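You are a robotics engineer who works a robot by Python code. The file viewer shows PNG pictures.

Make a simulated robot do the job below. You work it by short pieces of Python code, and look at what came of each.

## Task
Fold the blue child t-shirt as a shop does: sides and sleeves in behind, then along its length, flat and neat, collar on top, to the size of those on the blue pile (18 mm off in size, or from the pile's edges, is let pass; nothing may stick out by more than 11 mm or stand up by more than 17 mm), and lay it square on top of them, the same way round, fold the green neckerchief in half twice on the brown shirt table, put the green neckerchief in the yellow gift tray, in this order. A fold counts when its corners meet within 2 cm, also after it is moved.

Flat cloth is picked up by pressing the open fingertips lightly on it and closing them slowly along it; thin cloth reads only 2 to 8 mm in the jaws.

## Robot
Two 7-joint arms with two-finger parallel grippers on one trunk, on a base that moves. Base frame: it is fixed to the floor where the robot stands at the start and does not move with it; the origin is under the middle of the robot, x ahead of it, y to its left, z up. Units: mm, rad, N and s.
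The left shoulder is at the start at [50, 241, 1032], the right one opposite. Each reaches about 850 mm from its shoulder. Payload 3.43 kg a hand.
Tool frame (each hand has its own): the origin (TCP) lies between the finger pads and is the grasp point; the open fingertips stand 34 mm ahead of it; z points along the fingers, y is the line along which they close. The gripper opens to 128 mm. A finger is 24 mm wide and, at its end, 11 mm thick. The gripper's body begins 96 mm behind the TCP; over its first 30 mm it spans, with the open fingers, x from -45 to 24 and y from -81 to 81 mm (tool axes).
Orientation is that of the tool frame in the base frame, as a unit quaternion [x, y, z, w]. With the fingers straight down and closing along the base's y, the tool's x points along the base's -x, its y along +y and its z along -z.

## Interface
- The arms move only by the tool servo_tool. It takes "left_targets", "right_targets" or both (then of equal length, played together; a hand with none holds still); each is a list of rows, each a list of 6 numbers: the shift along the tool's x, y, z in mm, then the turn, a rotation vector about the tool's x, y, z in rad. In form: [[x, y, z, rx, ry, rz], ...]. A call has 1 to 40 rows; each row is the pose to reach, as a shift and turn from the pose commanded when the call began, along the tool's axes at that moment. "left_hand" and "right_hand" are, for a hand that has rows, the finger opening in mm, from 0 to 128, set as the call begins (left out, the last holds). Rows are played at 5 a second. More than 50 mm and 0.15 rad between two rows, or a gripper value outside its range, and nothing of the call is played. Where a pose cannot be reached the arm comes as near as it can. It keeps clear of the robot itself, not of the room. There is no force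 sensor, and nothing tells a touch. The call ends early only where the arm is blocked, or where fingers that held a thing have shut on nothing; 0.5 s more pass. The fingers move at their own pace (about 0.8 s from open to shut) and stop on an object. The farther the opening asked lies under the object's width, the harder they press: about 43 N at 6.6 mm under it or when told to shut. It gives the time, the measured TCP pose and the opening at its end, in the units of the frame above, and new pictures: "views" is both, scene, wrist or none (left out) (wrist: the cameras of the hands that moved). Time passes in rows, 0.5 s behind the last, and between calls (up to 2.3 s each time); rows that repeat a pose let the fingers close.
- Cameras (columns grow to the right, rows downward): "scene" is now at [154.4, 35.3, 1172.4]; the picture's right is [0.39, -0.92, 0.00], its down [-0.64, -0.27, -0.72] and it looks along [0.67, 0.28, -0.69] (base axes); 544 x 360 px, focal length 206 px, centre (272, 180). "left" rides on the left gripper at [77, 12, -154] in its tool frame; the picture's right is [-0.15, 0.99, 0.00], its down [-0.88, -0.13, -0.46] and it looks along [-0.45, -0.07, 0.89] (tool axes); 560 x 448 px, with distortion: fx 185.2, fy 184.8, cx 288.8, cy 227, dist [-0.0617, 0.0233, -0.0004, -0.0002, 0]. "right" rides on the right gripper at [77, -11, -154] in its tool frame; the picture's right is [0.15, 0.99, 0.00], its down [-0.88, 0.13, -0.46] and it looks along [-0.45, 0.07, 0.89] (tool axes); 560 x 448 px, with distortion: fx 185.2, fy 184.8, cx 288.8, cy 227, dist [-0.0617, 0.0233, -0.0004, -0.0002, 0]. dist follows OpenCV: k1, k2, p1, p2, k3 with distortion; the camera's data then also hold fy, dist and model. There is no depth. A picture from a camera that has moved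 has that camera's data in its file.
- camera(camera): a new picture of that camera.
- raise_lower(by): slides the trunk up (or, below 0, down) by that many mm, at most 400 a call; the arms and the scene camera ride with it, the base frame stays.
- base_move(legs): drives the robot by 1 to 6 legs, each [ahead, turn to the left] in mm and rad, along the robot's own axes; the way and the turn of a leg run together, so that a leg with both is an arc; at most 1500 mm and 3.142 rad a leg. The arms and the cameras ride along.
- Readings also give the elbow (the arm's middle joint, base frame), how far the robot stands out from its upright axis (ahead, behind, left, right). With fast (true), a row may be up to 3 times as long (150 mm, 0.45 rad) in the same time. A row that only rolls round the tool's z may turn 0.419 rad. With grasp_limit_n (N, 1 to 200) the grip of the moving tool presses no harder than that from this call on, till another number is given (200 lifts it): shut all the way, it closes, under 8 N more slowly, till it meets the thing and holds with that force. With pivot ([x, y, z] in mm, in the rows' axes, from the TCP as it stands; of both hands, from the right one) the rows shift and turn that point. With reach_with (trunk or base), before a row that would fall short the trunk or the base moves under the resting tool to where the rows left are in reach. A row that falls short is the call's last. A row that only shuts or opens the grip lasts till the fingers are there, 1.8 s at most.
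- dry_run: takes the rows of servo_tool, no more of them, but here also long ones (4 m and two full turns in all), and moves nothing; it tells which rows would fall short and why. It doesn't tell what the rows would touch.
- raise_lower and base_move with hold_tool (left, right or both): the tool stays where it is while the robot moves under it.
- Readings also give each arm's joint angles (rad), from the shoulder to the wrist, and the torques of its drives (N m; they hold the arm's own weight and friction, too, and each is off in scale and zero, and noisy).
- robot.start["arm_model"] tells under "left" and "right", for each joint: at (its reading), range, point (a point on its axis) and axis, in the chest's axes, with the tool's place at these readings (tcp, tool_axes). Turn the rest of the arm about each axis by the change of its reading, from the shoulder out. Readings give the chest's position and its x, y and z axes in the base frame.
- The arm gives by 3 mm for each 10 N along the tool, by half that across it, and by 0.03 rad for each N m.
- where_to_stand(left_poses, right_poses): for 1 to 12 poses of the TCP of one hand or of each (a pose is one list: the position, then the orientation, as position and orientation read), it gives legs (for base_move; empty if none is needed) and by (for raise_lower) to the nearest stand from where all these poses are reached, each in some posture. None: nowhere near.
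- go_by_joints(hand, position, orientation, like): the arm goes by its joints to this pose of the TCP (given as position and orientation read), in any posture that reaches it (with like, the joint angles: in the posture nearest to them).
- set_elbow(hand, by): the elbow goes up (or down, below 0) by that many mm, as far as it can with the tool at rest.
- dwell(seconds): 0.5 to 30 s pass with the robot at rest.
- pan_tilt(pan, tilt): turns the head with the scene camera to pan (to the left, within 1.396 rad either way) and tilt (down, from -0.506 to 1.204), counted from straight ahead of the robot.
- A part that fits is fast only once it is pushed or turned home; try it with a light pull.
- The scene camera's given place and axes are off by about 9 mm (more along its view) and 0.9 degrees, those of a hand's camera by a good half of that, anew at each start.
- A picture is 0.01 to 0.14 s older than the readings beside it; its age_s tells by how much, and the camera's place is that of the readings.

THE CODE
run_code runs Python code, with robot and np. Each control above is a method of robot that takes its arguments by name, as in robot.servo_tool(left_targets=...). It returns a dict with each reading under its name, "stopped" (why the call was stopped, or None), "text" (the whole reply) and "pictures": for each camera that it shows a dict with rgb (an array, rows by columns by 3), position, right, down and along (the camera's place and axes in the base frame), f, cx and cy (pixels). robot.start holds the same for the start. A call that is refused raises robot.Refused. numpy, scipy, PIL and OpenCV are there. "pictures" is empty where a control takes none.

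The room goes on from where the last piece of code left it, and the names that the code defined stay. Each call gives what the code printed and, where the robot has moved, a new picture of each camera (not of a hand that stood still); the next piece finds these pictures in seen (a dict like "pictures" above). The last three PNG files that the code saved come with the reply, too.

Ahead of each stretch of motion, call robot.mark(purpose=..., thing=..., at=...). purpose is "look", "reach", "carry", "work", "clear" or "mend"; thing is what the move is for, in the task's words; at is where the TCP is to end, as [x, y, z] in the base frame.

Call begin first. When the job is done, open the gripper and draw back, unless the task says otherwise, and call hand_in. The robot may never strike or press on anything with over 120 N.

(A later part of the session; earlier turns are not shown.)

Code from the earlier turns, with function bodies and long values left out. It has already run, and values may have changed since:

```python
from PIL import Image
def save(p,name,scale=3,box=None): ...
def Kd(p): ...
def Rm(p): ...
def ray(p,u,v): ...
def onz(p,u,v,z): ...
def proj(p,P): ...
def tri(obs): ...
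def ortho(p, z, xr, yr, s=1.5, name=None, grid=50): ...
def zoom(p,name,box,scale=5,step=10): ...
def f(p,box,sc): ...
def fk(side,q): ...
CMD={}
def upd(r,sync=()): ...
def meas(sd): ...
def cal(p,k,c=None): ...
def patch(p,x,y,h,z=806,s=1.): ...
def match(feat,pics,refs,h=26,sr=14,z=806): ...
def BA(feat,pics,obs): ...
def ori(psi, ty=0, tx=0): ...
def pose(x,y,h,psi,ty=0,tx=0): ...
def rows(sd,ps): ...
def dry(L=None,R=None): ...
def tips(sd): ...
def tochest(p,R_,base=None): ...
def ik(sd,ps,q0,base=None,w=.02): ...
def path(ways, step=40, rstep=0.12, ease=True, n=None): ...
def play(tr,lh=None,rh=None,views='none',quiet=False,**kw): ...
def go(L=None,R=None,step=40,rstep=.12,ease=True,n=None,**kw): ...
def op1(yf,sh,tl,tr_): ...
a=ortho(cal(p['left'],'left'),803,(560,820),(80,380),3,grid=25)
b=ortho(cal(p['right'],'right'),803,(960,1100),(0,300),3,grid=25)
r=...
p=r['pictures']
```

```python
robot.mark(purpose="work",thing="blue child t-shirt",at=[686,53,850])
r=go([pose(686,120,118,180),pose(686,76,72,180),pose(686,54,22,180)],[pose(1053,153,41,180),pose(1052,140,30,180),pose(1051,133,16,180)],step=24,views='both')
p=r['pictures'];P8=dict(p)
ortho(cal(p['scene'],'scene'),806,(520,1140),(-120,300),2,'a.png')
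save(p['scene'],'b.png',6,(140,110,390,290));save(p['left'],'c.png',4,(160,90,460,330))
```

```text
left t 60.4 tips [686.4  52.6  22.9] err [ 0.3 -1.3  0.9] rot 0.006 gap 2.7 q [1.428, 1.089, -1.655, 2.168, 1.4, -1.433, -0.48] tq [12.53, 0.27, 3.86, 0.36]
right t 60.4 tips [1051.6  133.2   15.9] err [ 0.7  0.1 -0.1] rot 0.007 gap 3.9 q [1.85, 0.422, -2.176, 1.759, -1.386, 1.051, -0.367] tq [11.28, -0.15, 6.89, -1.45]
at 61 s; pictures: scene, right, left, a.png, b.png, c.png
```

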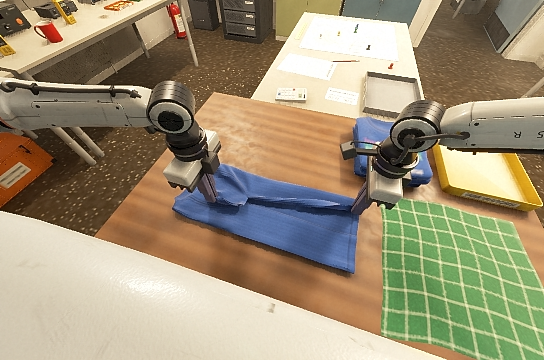

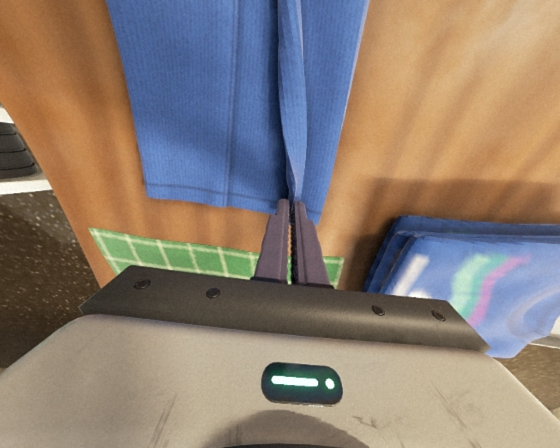

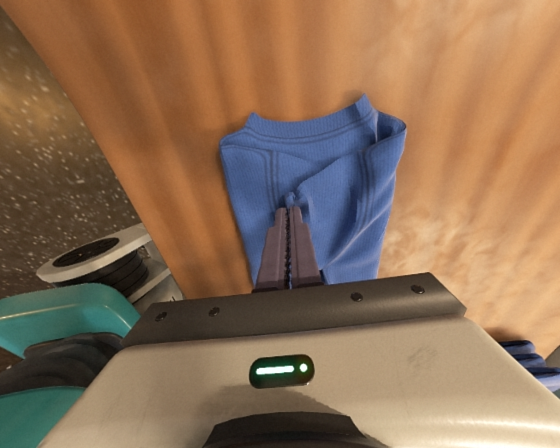

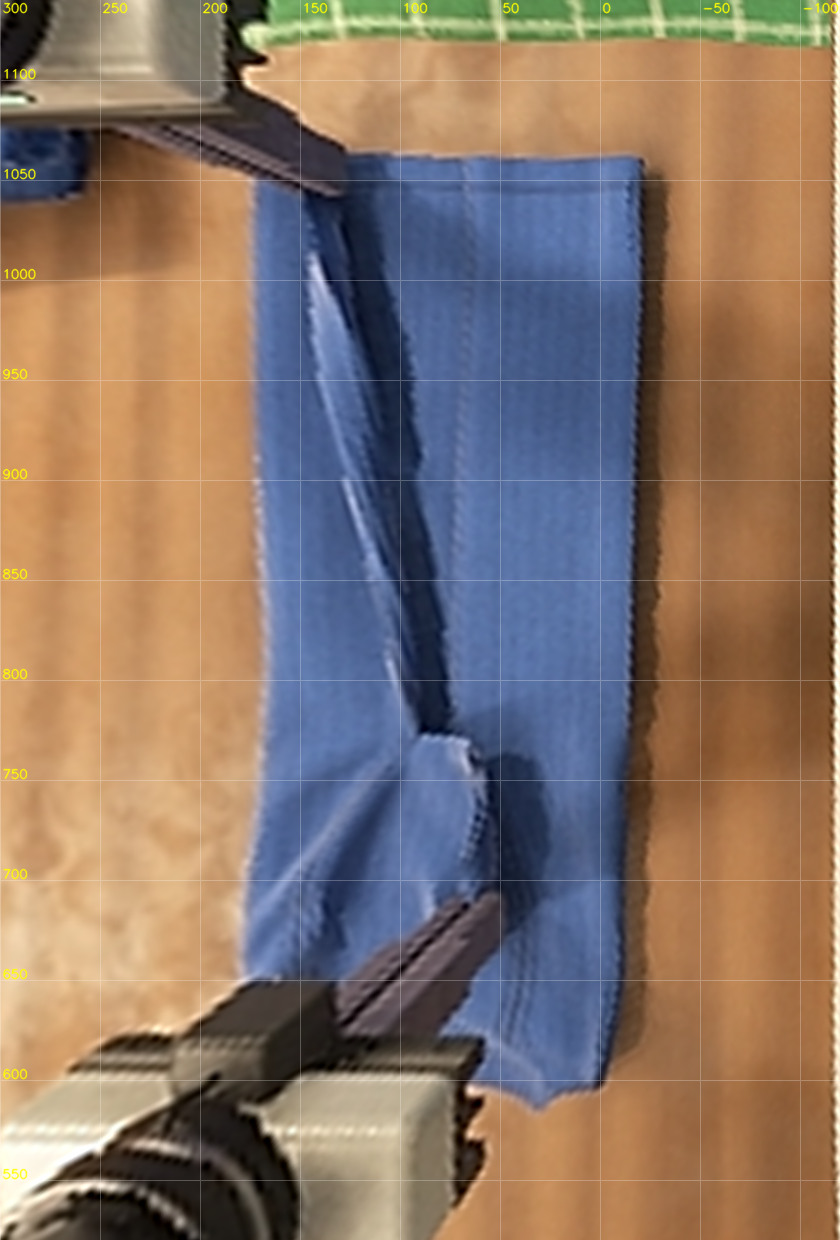

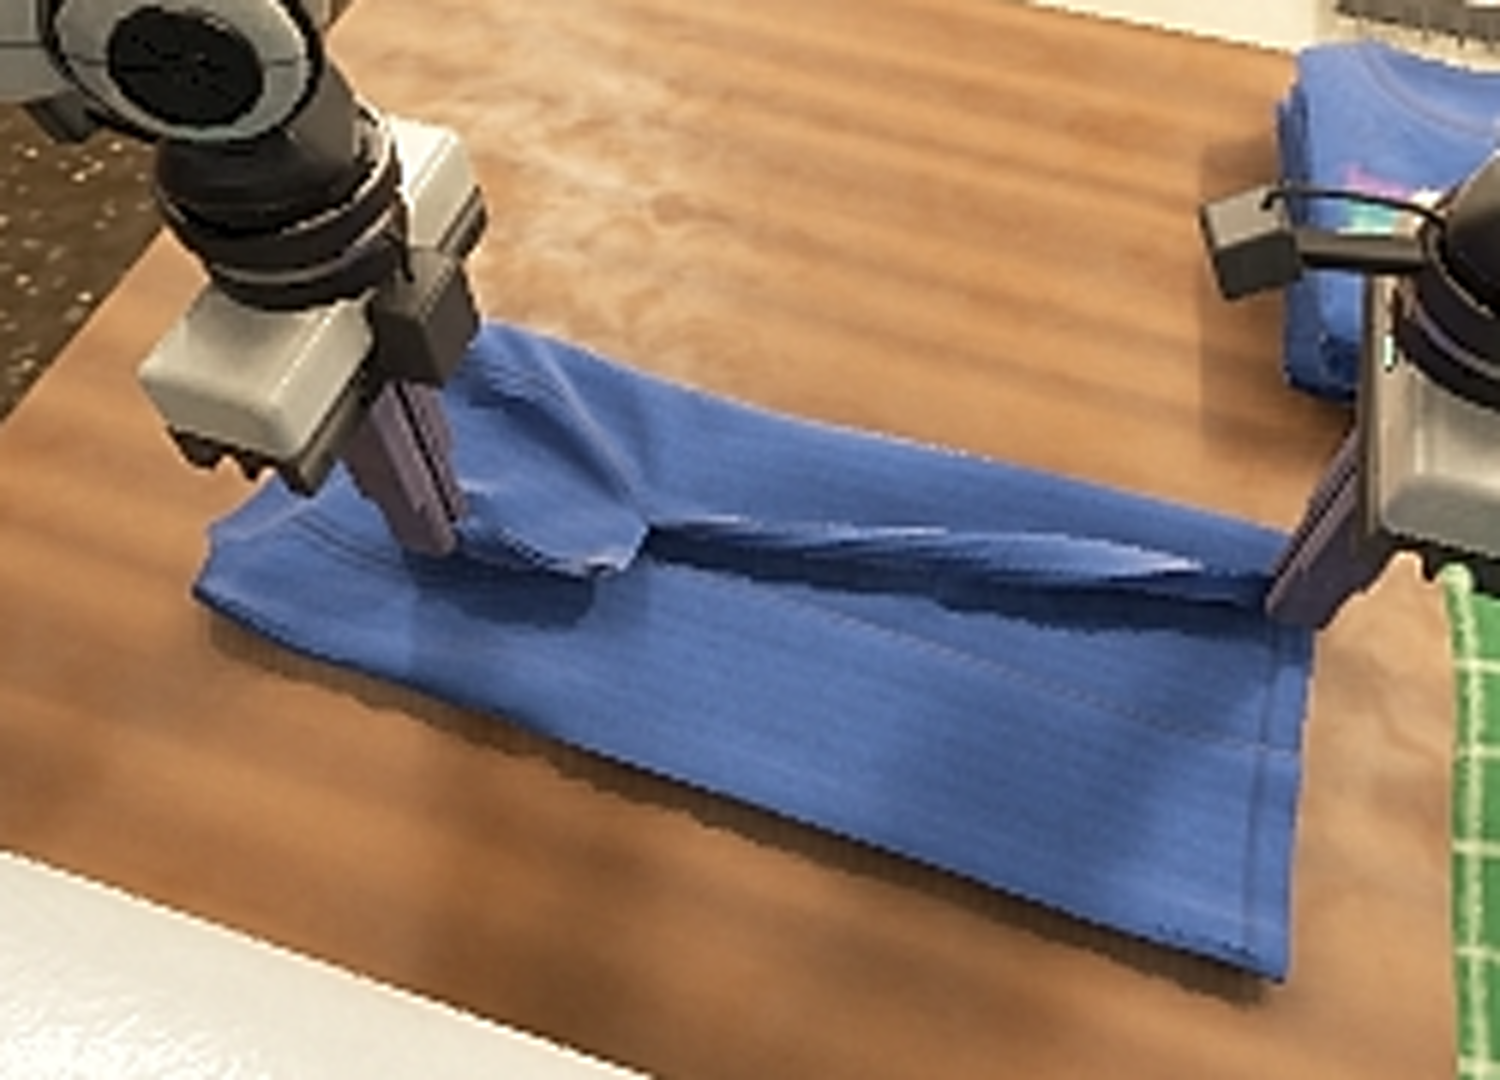

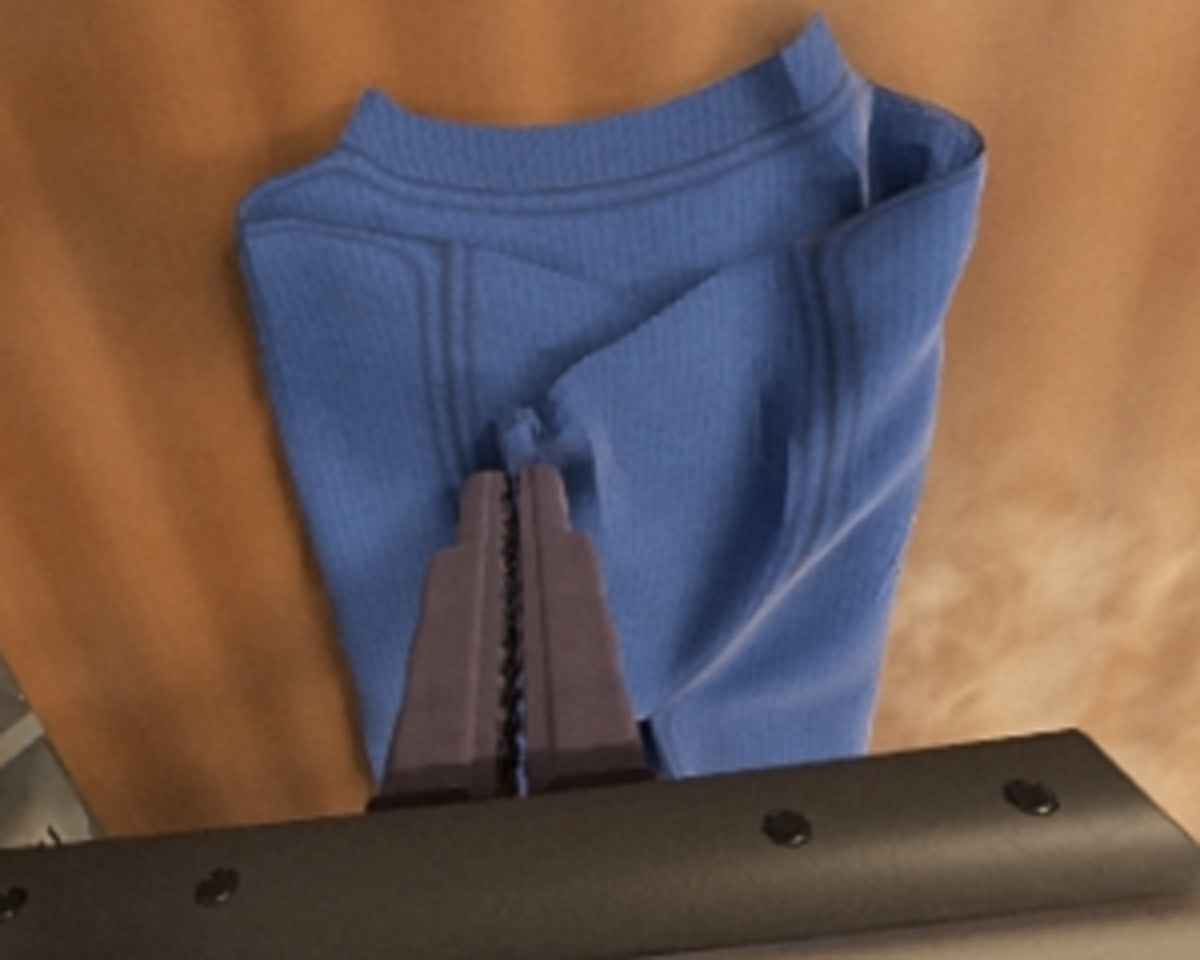

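```python
a=ortho(cal(P8['left'],'left'),806,(550,790),(-50,230),3.5,grid=25);b=ortho(cal(P8['right'],'right'),806,(860,1090),(-50,230),3.5,grid=25)
Image.fromarray(np.vstack([b,a])).save('a.png')
save(P8['left'],'b.png',12,(310,85,420,185))
```

```text
at 61 s; pictures: a.png, b.png
```

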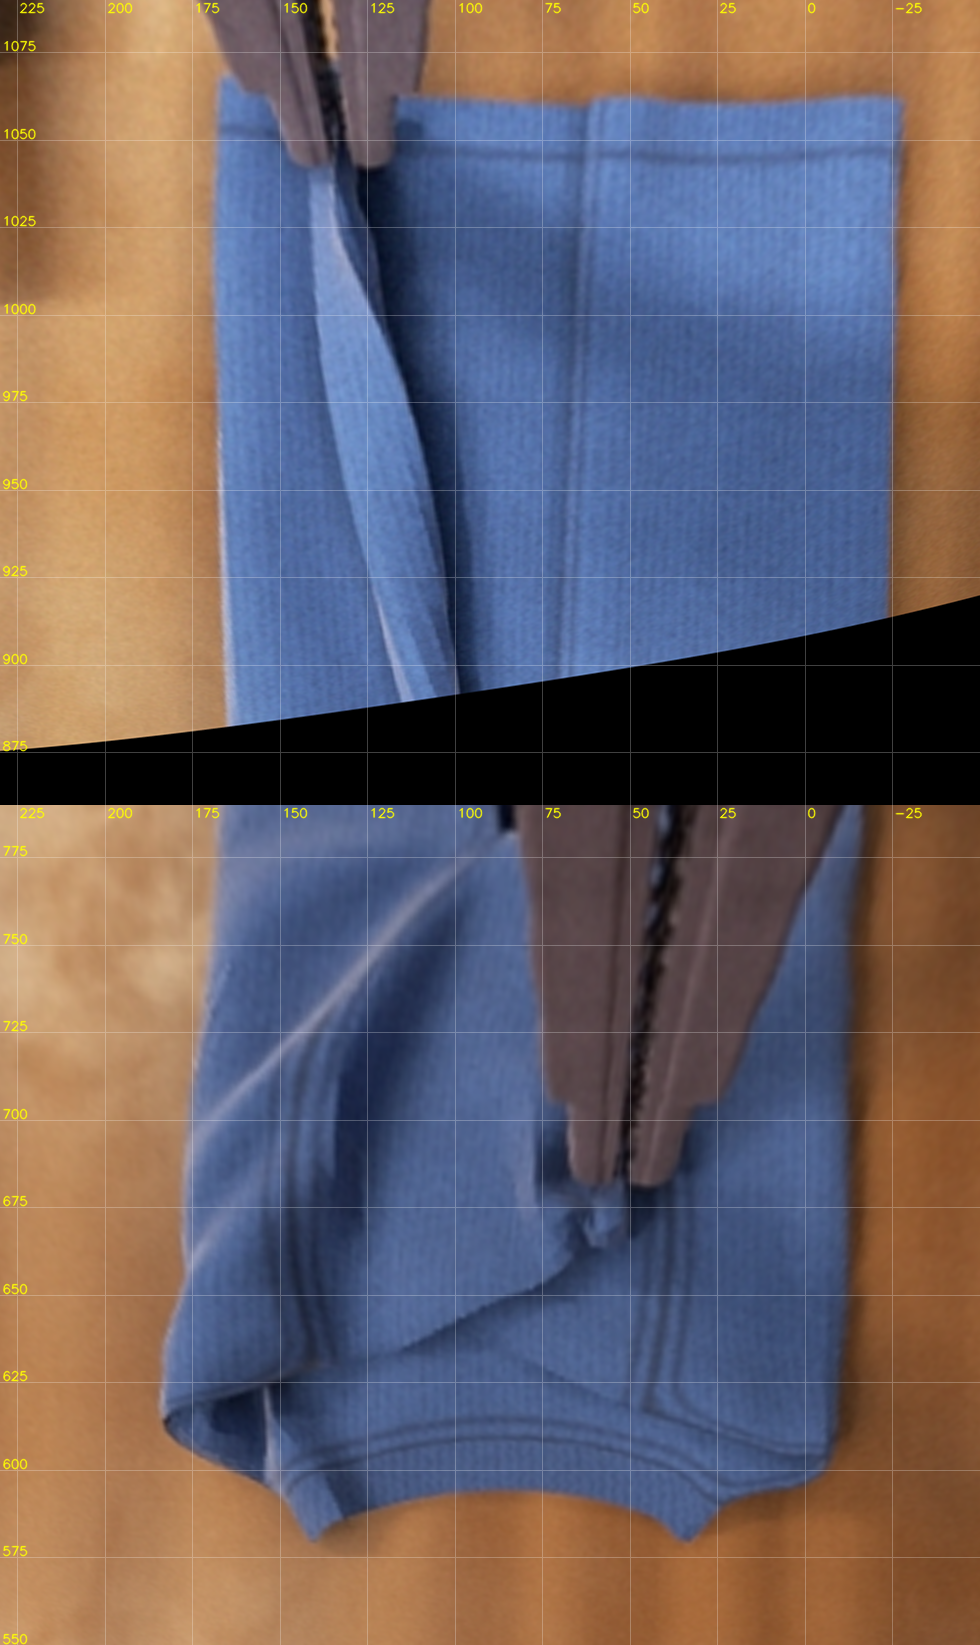

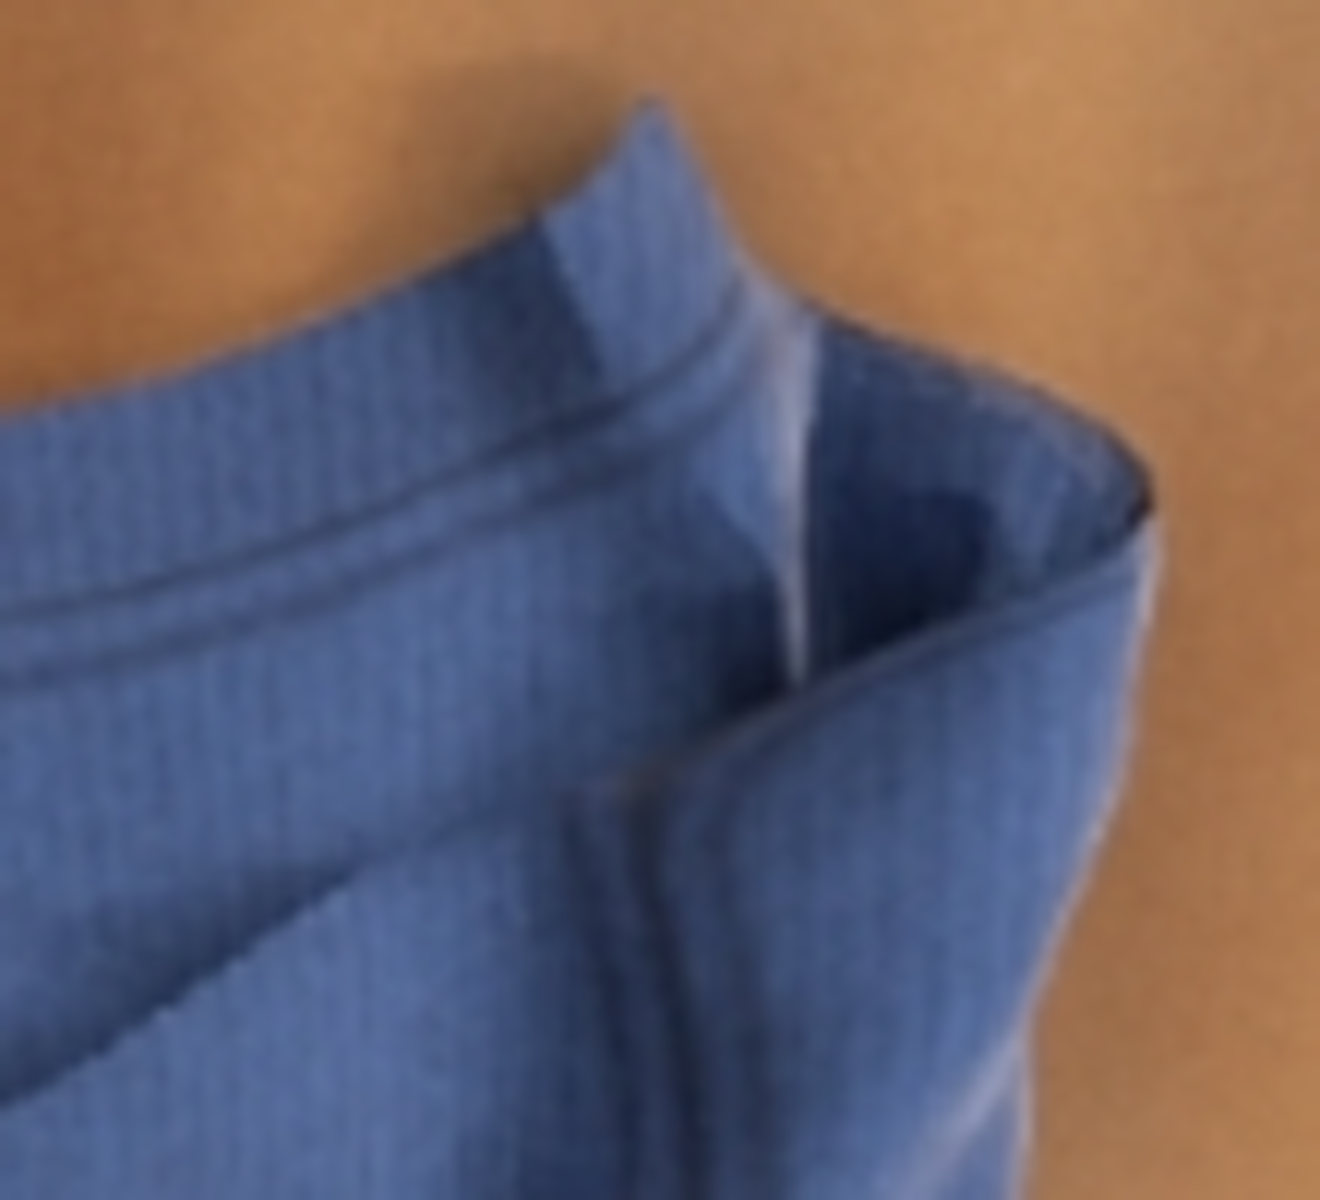

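```python
robot.mark(purpose="work",thing="blue child t-shirt",at=[693,59,848])
r=go([pose(693,60,15,180,5)],[pose(1050,136,11,180,5)],step=6,ease=False)
robot.mark(purpose="clear",thing="blue child t-shirt",at=[693,10,900])
tl=[pose(693,56,16,180,5),pose(693,48,16,180,5),pose(693,36,16,180,5),pose(693,22,17,180,4),pose(693,10,26,180,2),pose(690,8,52,180,0),pose(685,15,85,180,0)]
trr=[pose(1050,132,12,180,5),pose(1050,124,12,180,5),pose(1050,112,12,180,5),pose(1050,98,13,180,4),pose(1050,86,22,180,2),pose(1050,78,48,180,0),pose(1050,72,80,180,0)]
r=play({'left':tl,'right':trr},lh=26,rh=26,views='both')
p=r['pictures'];P9=dict(p)
def two(p,z,xl,xr,yr,name,s=3):
    a=ortho(cal(p['left'],'left'),z,xl,yr,s,grid=25);b=ortho(cal(p['right'],'right'),z,xr,yr,s,grid=25)
    Image.fromarray(np.vstack([b,a])).save(name)
two(p,806,(550,840),(840,1090),(-50,230),'a.png')
save(p['scene'],'b.png',6,(140,110,390,290))
```

```text
left t 61.5 tips [693.4  58.8  16.2] err [ 0.4 -0.9  1.2] rot 0.011 gap 2.7 q [1.405, 1.089, -1.667, 2.222, 1.286, -1.393, -0.412] tq [12.22, 0.21, 3.76, 0.45]
right t 61.5 tips [1050.6  135.8   11.5] err [ 0.4 -0.1  0.5] rot 0.007 gap 3.9 q [1.888, 0.401, -2.234, 1.831, -1.487, 0.974, -0.246] tq [10.7, -0.16, 6.46, -1.42]
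left t 63.5 tips [684.9  14.   86.2] err [-0.3 -0.9  1.2] rot 0.009 gap 25.7 q [1.571, 1.185, -1.59, 2.342, 1.56, -1.553, -0.417] tq [10.59, -1.04, 3.74, -0.48]
right t 63.5 tips [1050.9   72.    80.5] err [0.9 0.  0.5] rot 0.002 gap 26.1 q [2.04, 0.496, -2.136, 2.03, -1.318, 1.114, -0.218] tq [9.88, -0.36, 6.7, -1.79]
at 63 s; pictures: scene, right, left, a.png, b.png
```

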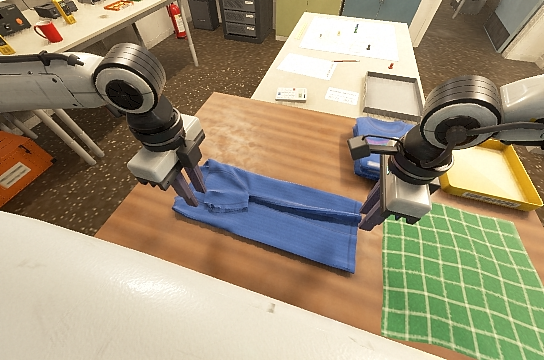

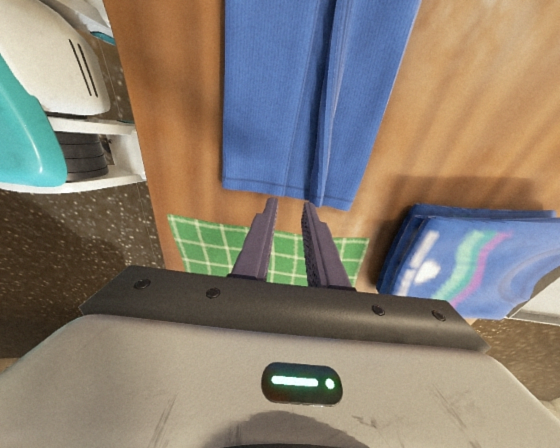

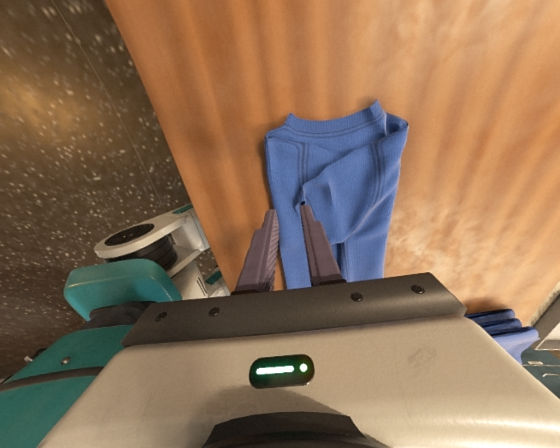

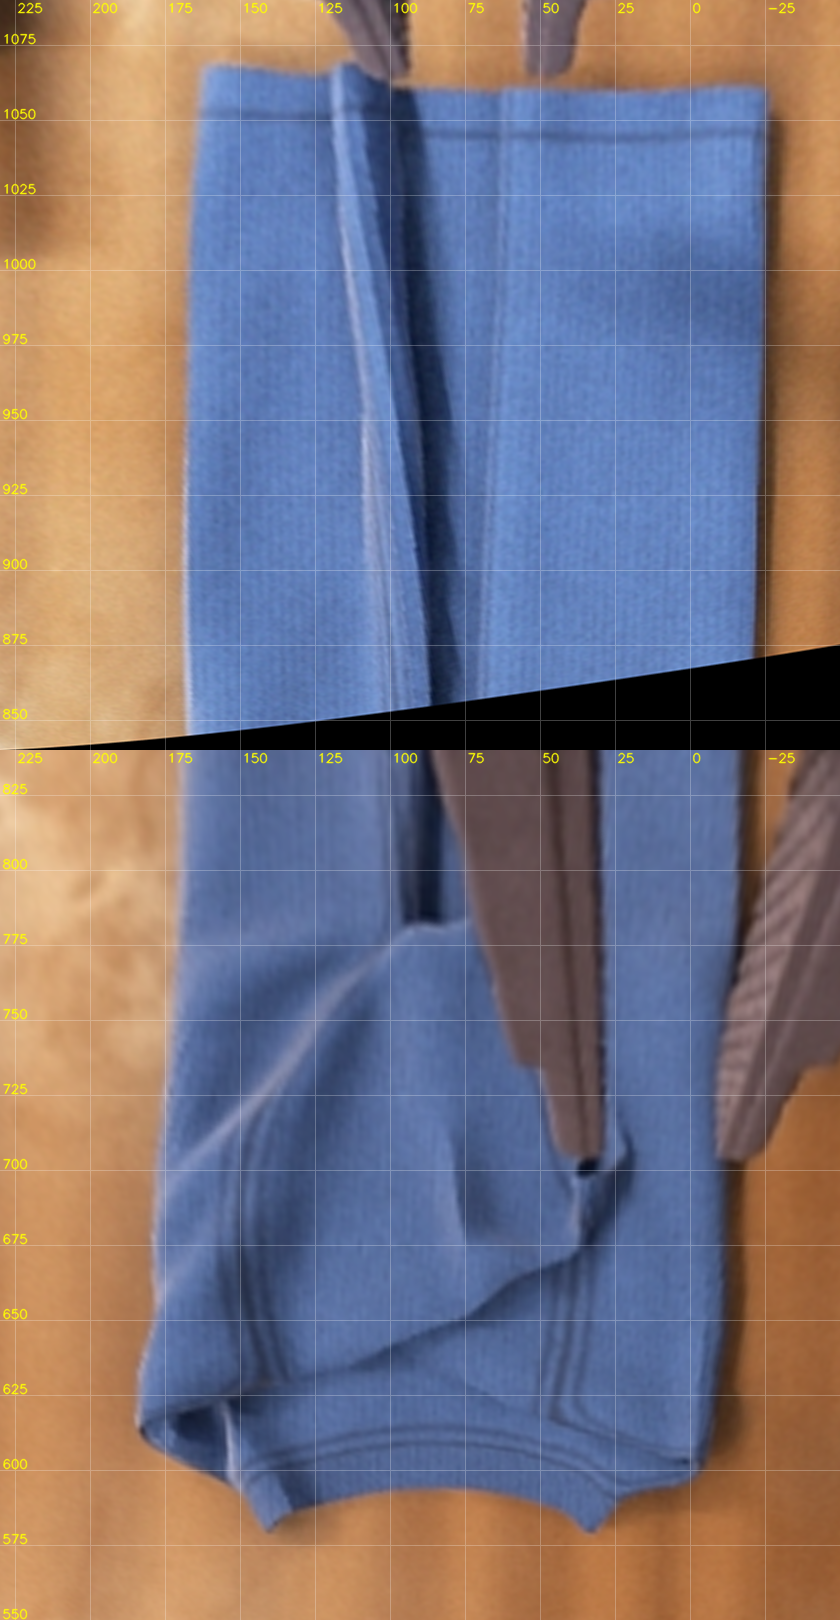

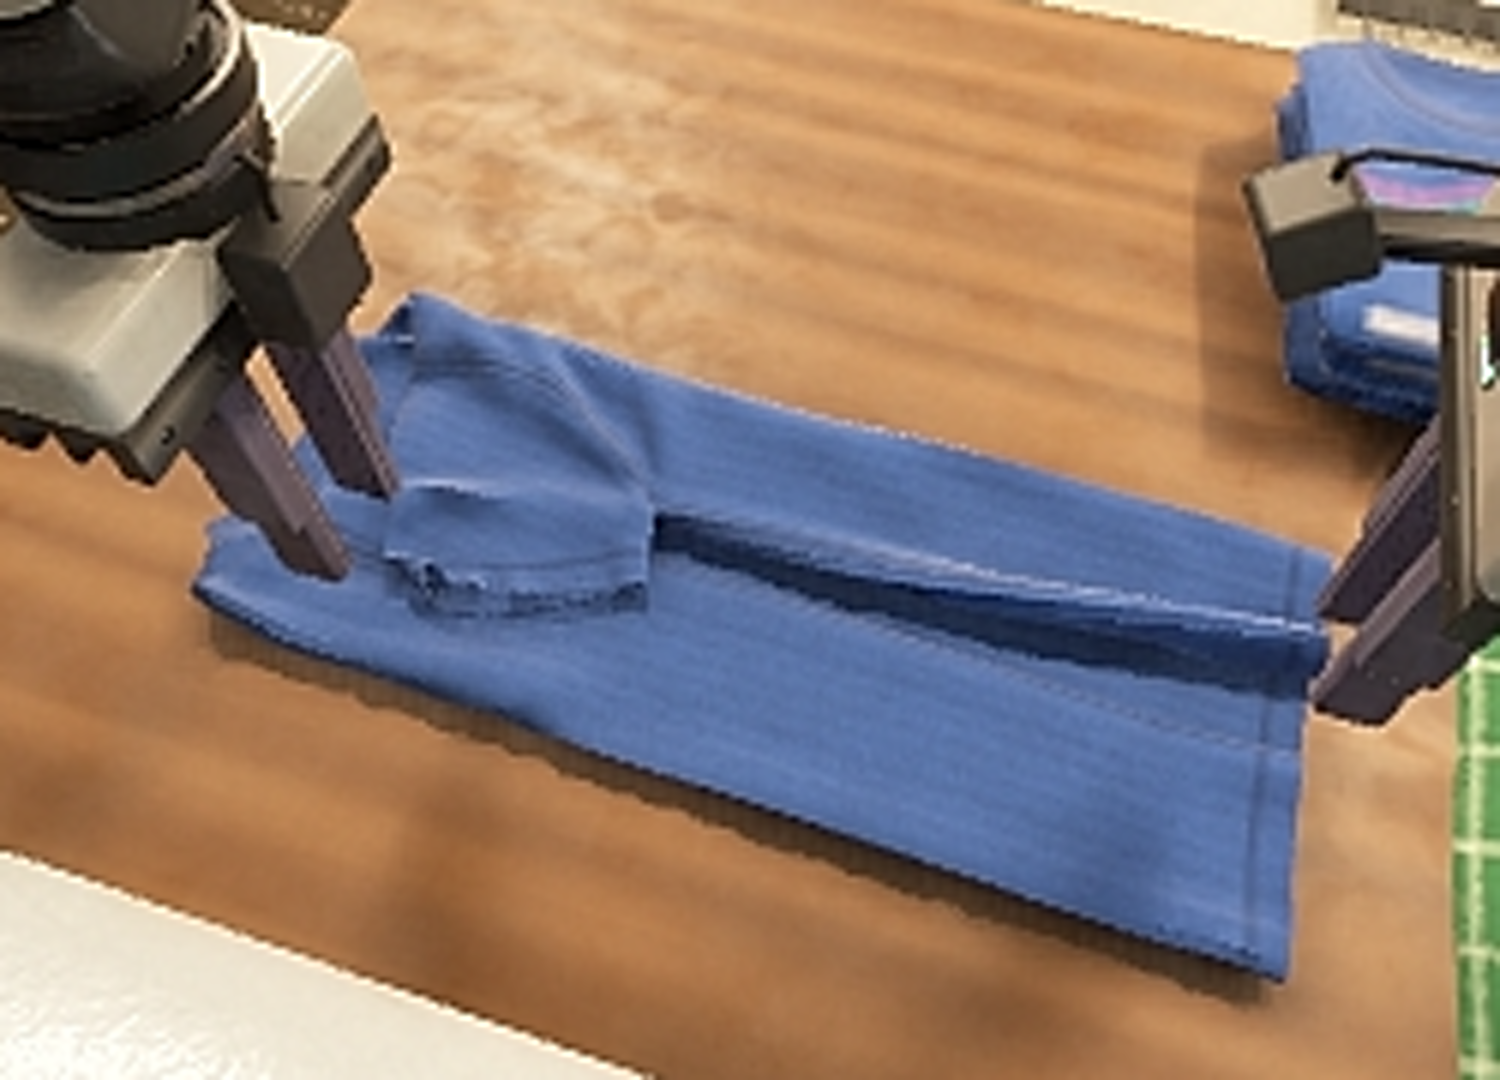

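```python
save(P9['right'],'a.png',7,(210,60,410,230))
save(P9['left'],'b.png',7,(250,90,430,290))
save(P9['scene'],'c.png',14,(280,180,380,280))
```

```text
at 63 s; pictures: a.png, b.png, c.png
```

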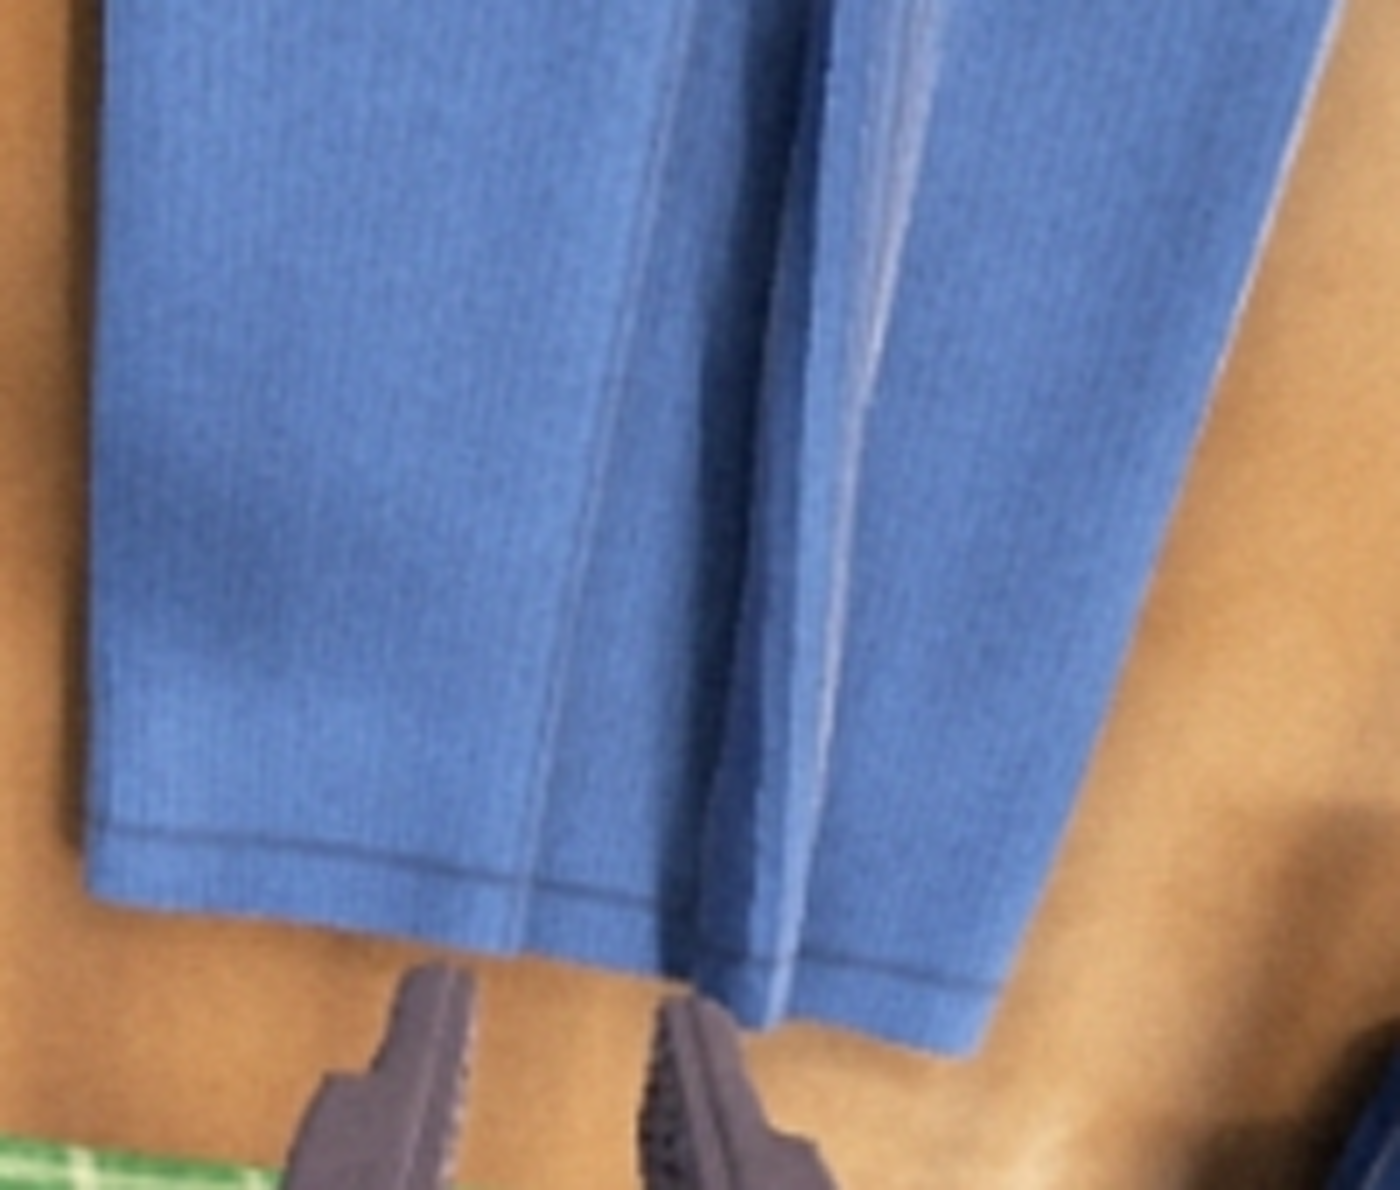

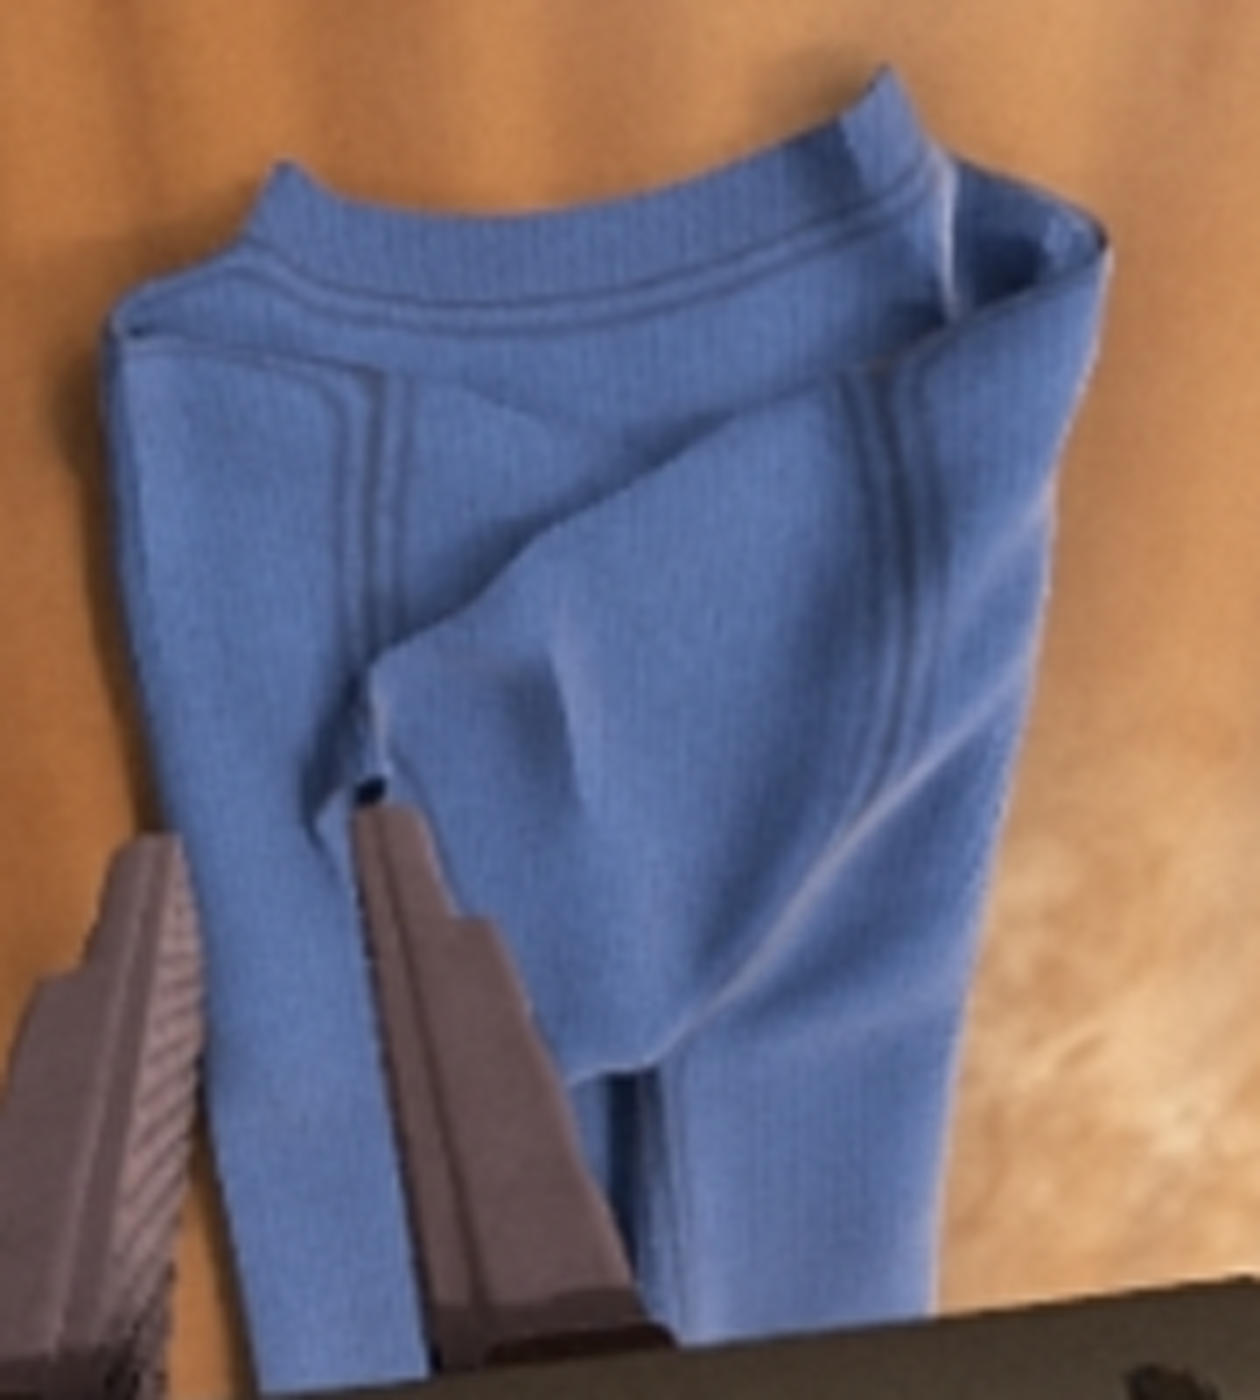

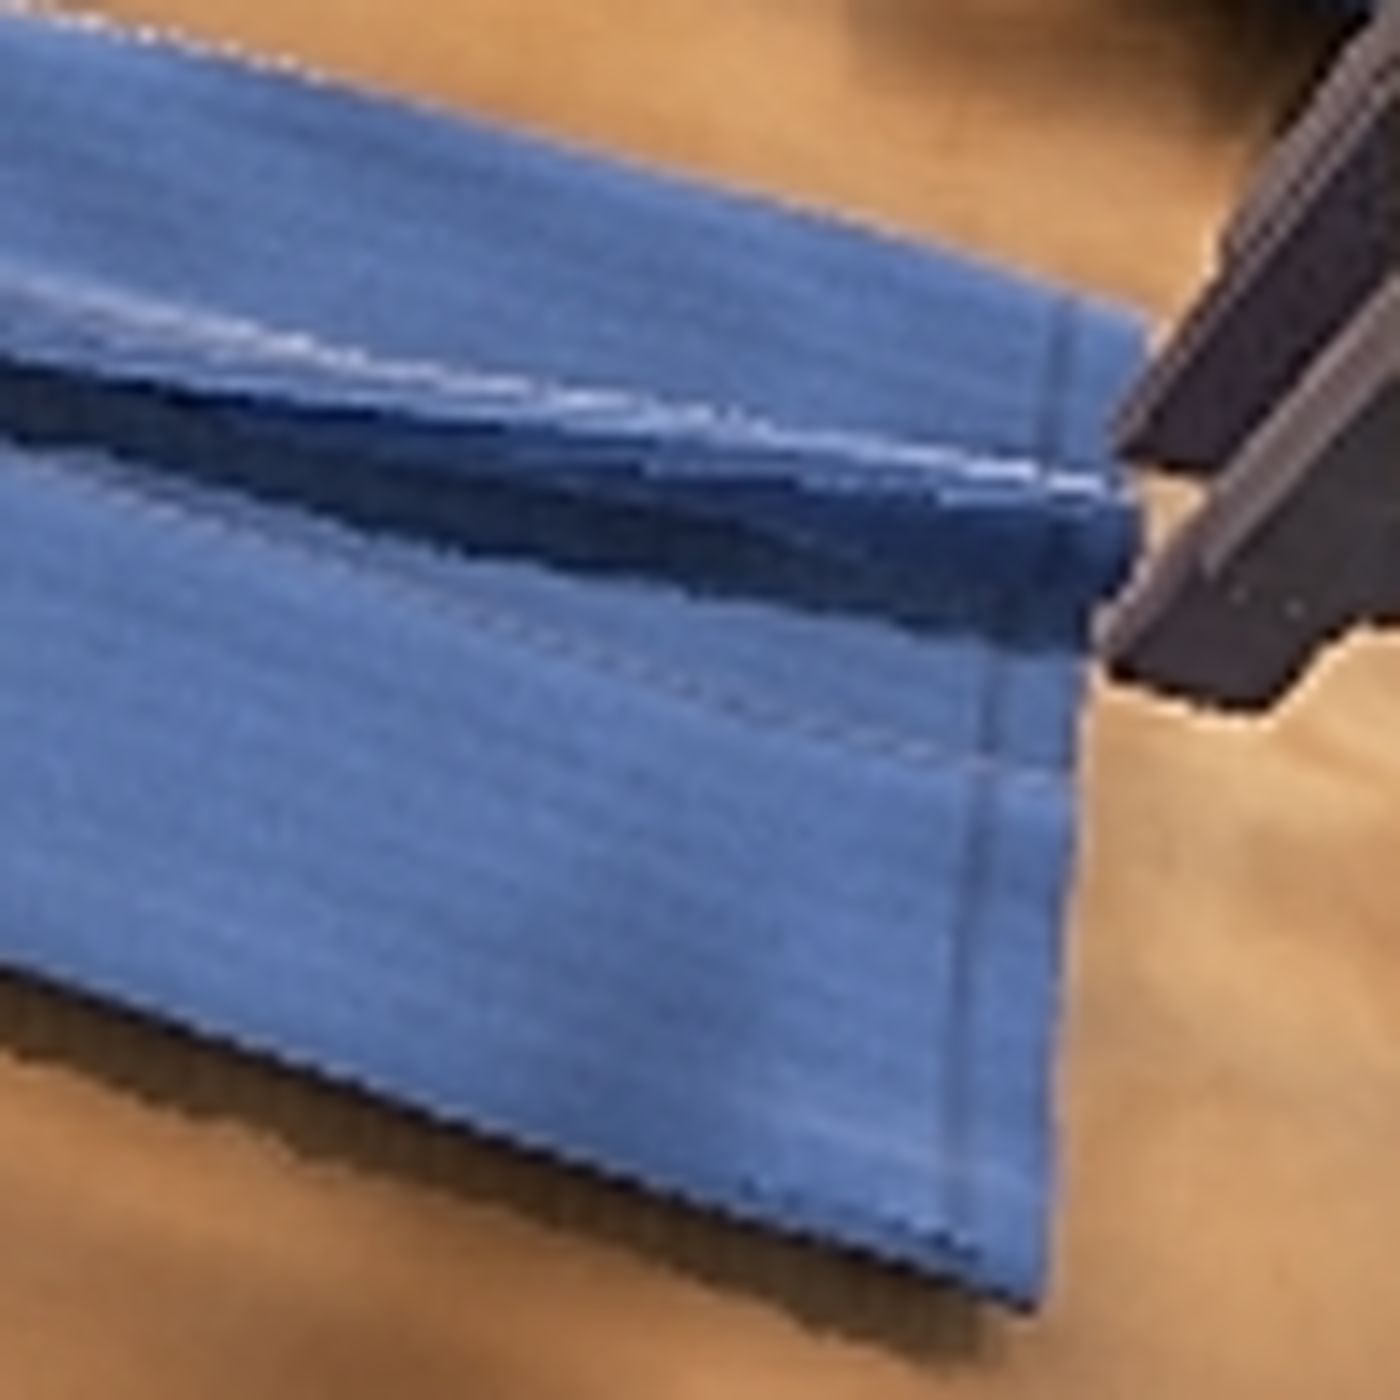

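```python
Lq=f(cal(P9['left'],'left'),(250,90),7);Rq=f(cal(P9['right'],'right'),(210,60),7);Sq=f(cal(P9['scene'],'scene'),(140,110),6);Sz=f(cal(P9['scene'],'scene'),(280,180),14)
for k,o in {'loop':[Lq(1105,243),Sq(412,295)],'armpit':[Lq(655,1065),Sq(655,512)],'nearsh':[Lq(112,320),Sq(195,590)],'collarN':[Lq(283,163),Sq(208,530)],'lip':[Rq(772,1028),Sz(1135,490)],'hemN':[Rq(88,893),Sz(1045,1300)],'flap1':[Rq(520,952),Sz(1075,785)],'stitchfar':[Rq(1000,992),Sz(1070,298)],'slv':[Lq(372,665),Sq(385,555)]}.items():
    X_,e=tri(o);print(k,X_.round(1),e)
```

```text
loop [612.7 177.5 813.6] [array([-0.8, -0. ]), array([ 0.1, -0.3])]
armpit [775.4  92.6 814.6] [array([-0.1, -0. ]), array([ 0., -0.])]
nearsh [600.4  -1.4 811.1] [array([0.5, 0.3]), array([-0.3,  0.1])]
collarN [578.3  33.4 794.6] [array([0.1, 0. ]), array([-0.,  0.])]
lip [1059.3  112.4  830.8] [array([-0. ,  0.2]), array([-0.1, -0. ])]
hemN [1057.4  -22.2  816.3] [array([-0. ,  0.7]), array([-0.4, -0.1])]
flap1 [1057.4   63.   814.3] [array([-0. ,  0.5]), array([-0.3, -0. ])]
stitchfar [1051.   160.7  813.1] [array([-0.1,  0.3]), array([-0.2, -0. ])]
slv [671.   37.6 813.3] [array([0.1, 0. ]), array([-0.,  0.])]
at 63 s; pictures: none, as the robot has not moved
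```

```python
L=[pose(672,120,70,120),pose(663,167,35,90),pose(663,167,3,90)]
R=[pose(900,90,65,120,0,-18),pose(835,96,35,90,0,-28),pose(835,96,11,90,0,-28)]
R2=[pose(930,103,10.5,90,0,-28),pose(1045,110,10.5,90,0,-28),pose(1065,110,25,90,0,-22)]
dry(L+[L[-1]]*3,R+R2)
```

```text
every row is in reach
at 63 s; pictures: scene
```

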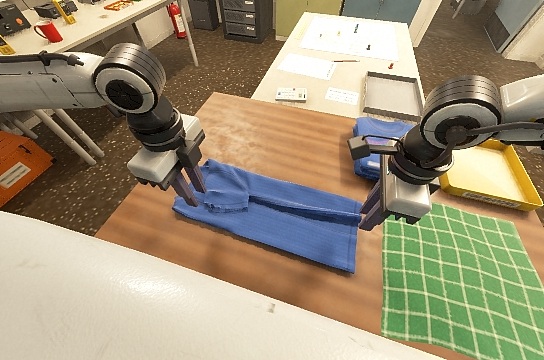

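```python
robot.mark(purpose="work",thing="blue child t-shirt",at=[1080,110,855])
r=go(L[:2],R[:2],step=40,rstep=.14,lh=66,rh=0)
r=go(L[2:],R[2:],step=14)
r=go(None,R2,step=25,views='both')
p=r['pictures'];P10=dict(p)
save(p['scene'],'b.png',6,(140,110,390,290));save(p['right'],'a.png',4,(100,60,480,320))
```

```text
left t 66.6 tips [663.5 166.   35.5] err [ 0.5 -0.7  0.5] rot 0.009 gap 65.5 q [1.471, 0.909, -1.616, 1.698, 1.499, -1.461, -2.346] tq [16.67, -0.21, 4.36, 0.05]
right t 66.6 tips [835.5  96.2  34.4] err [ 0.5  0.2 -0.6] rot 0.003 gap 0.0 q [1.841, 0.152, -2.176, 1.728, -1.213, 0.506, 1.321] tq [11.67, 0.6, 7.55, -1.35]
left t 67.9 tips [663.8 167.    5.9] err [0.8 0.1 2.9] rot 0.004 gap 65.5 q [1.44, 0.895, -1.665, 1.674, 1.475, -1.388, -2.347] tq [13.84, -0.67, 3.56, -0.31]
right t 67.9 tips [835.5  95.7  10.9] err [ 0.5 -0.3 -0.1] rot 0.002 gap 0.0 q [1.813, 0.122, -2.227, 1.703, -1.222, 0.45, 1.316] tq [11.1, 0.59, 7.08, -1.64]
right t 70.7 tips [1066.   109.9   25.6] err [ 1.1 -0.1  0.6] rot 0.002 gap 0.0 q [1.841, 0.805, -2.201, 1.93, -1.274, 0.78, 0.899] tq [10.27, -1.0, 7.73, -0.6]
at 71 s; pictures: scene, right, left, b.png, a.png
```

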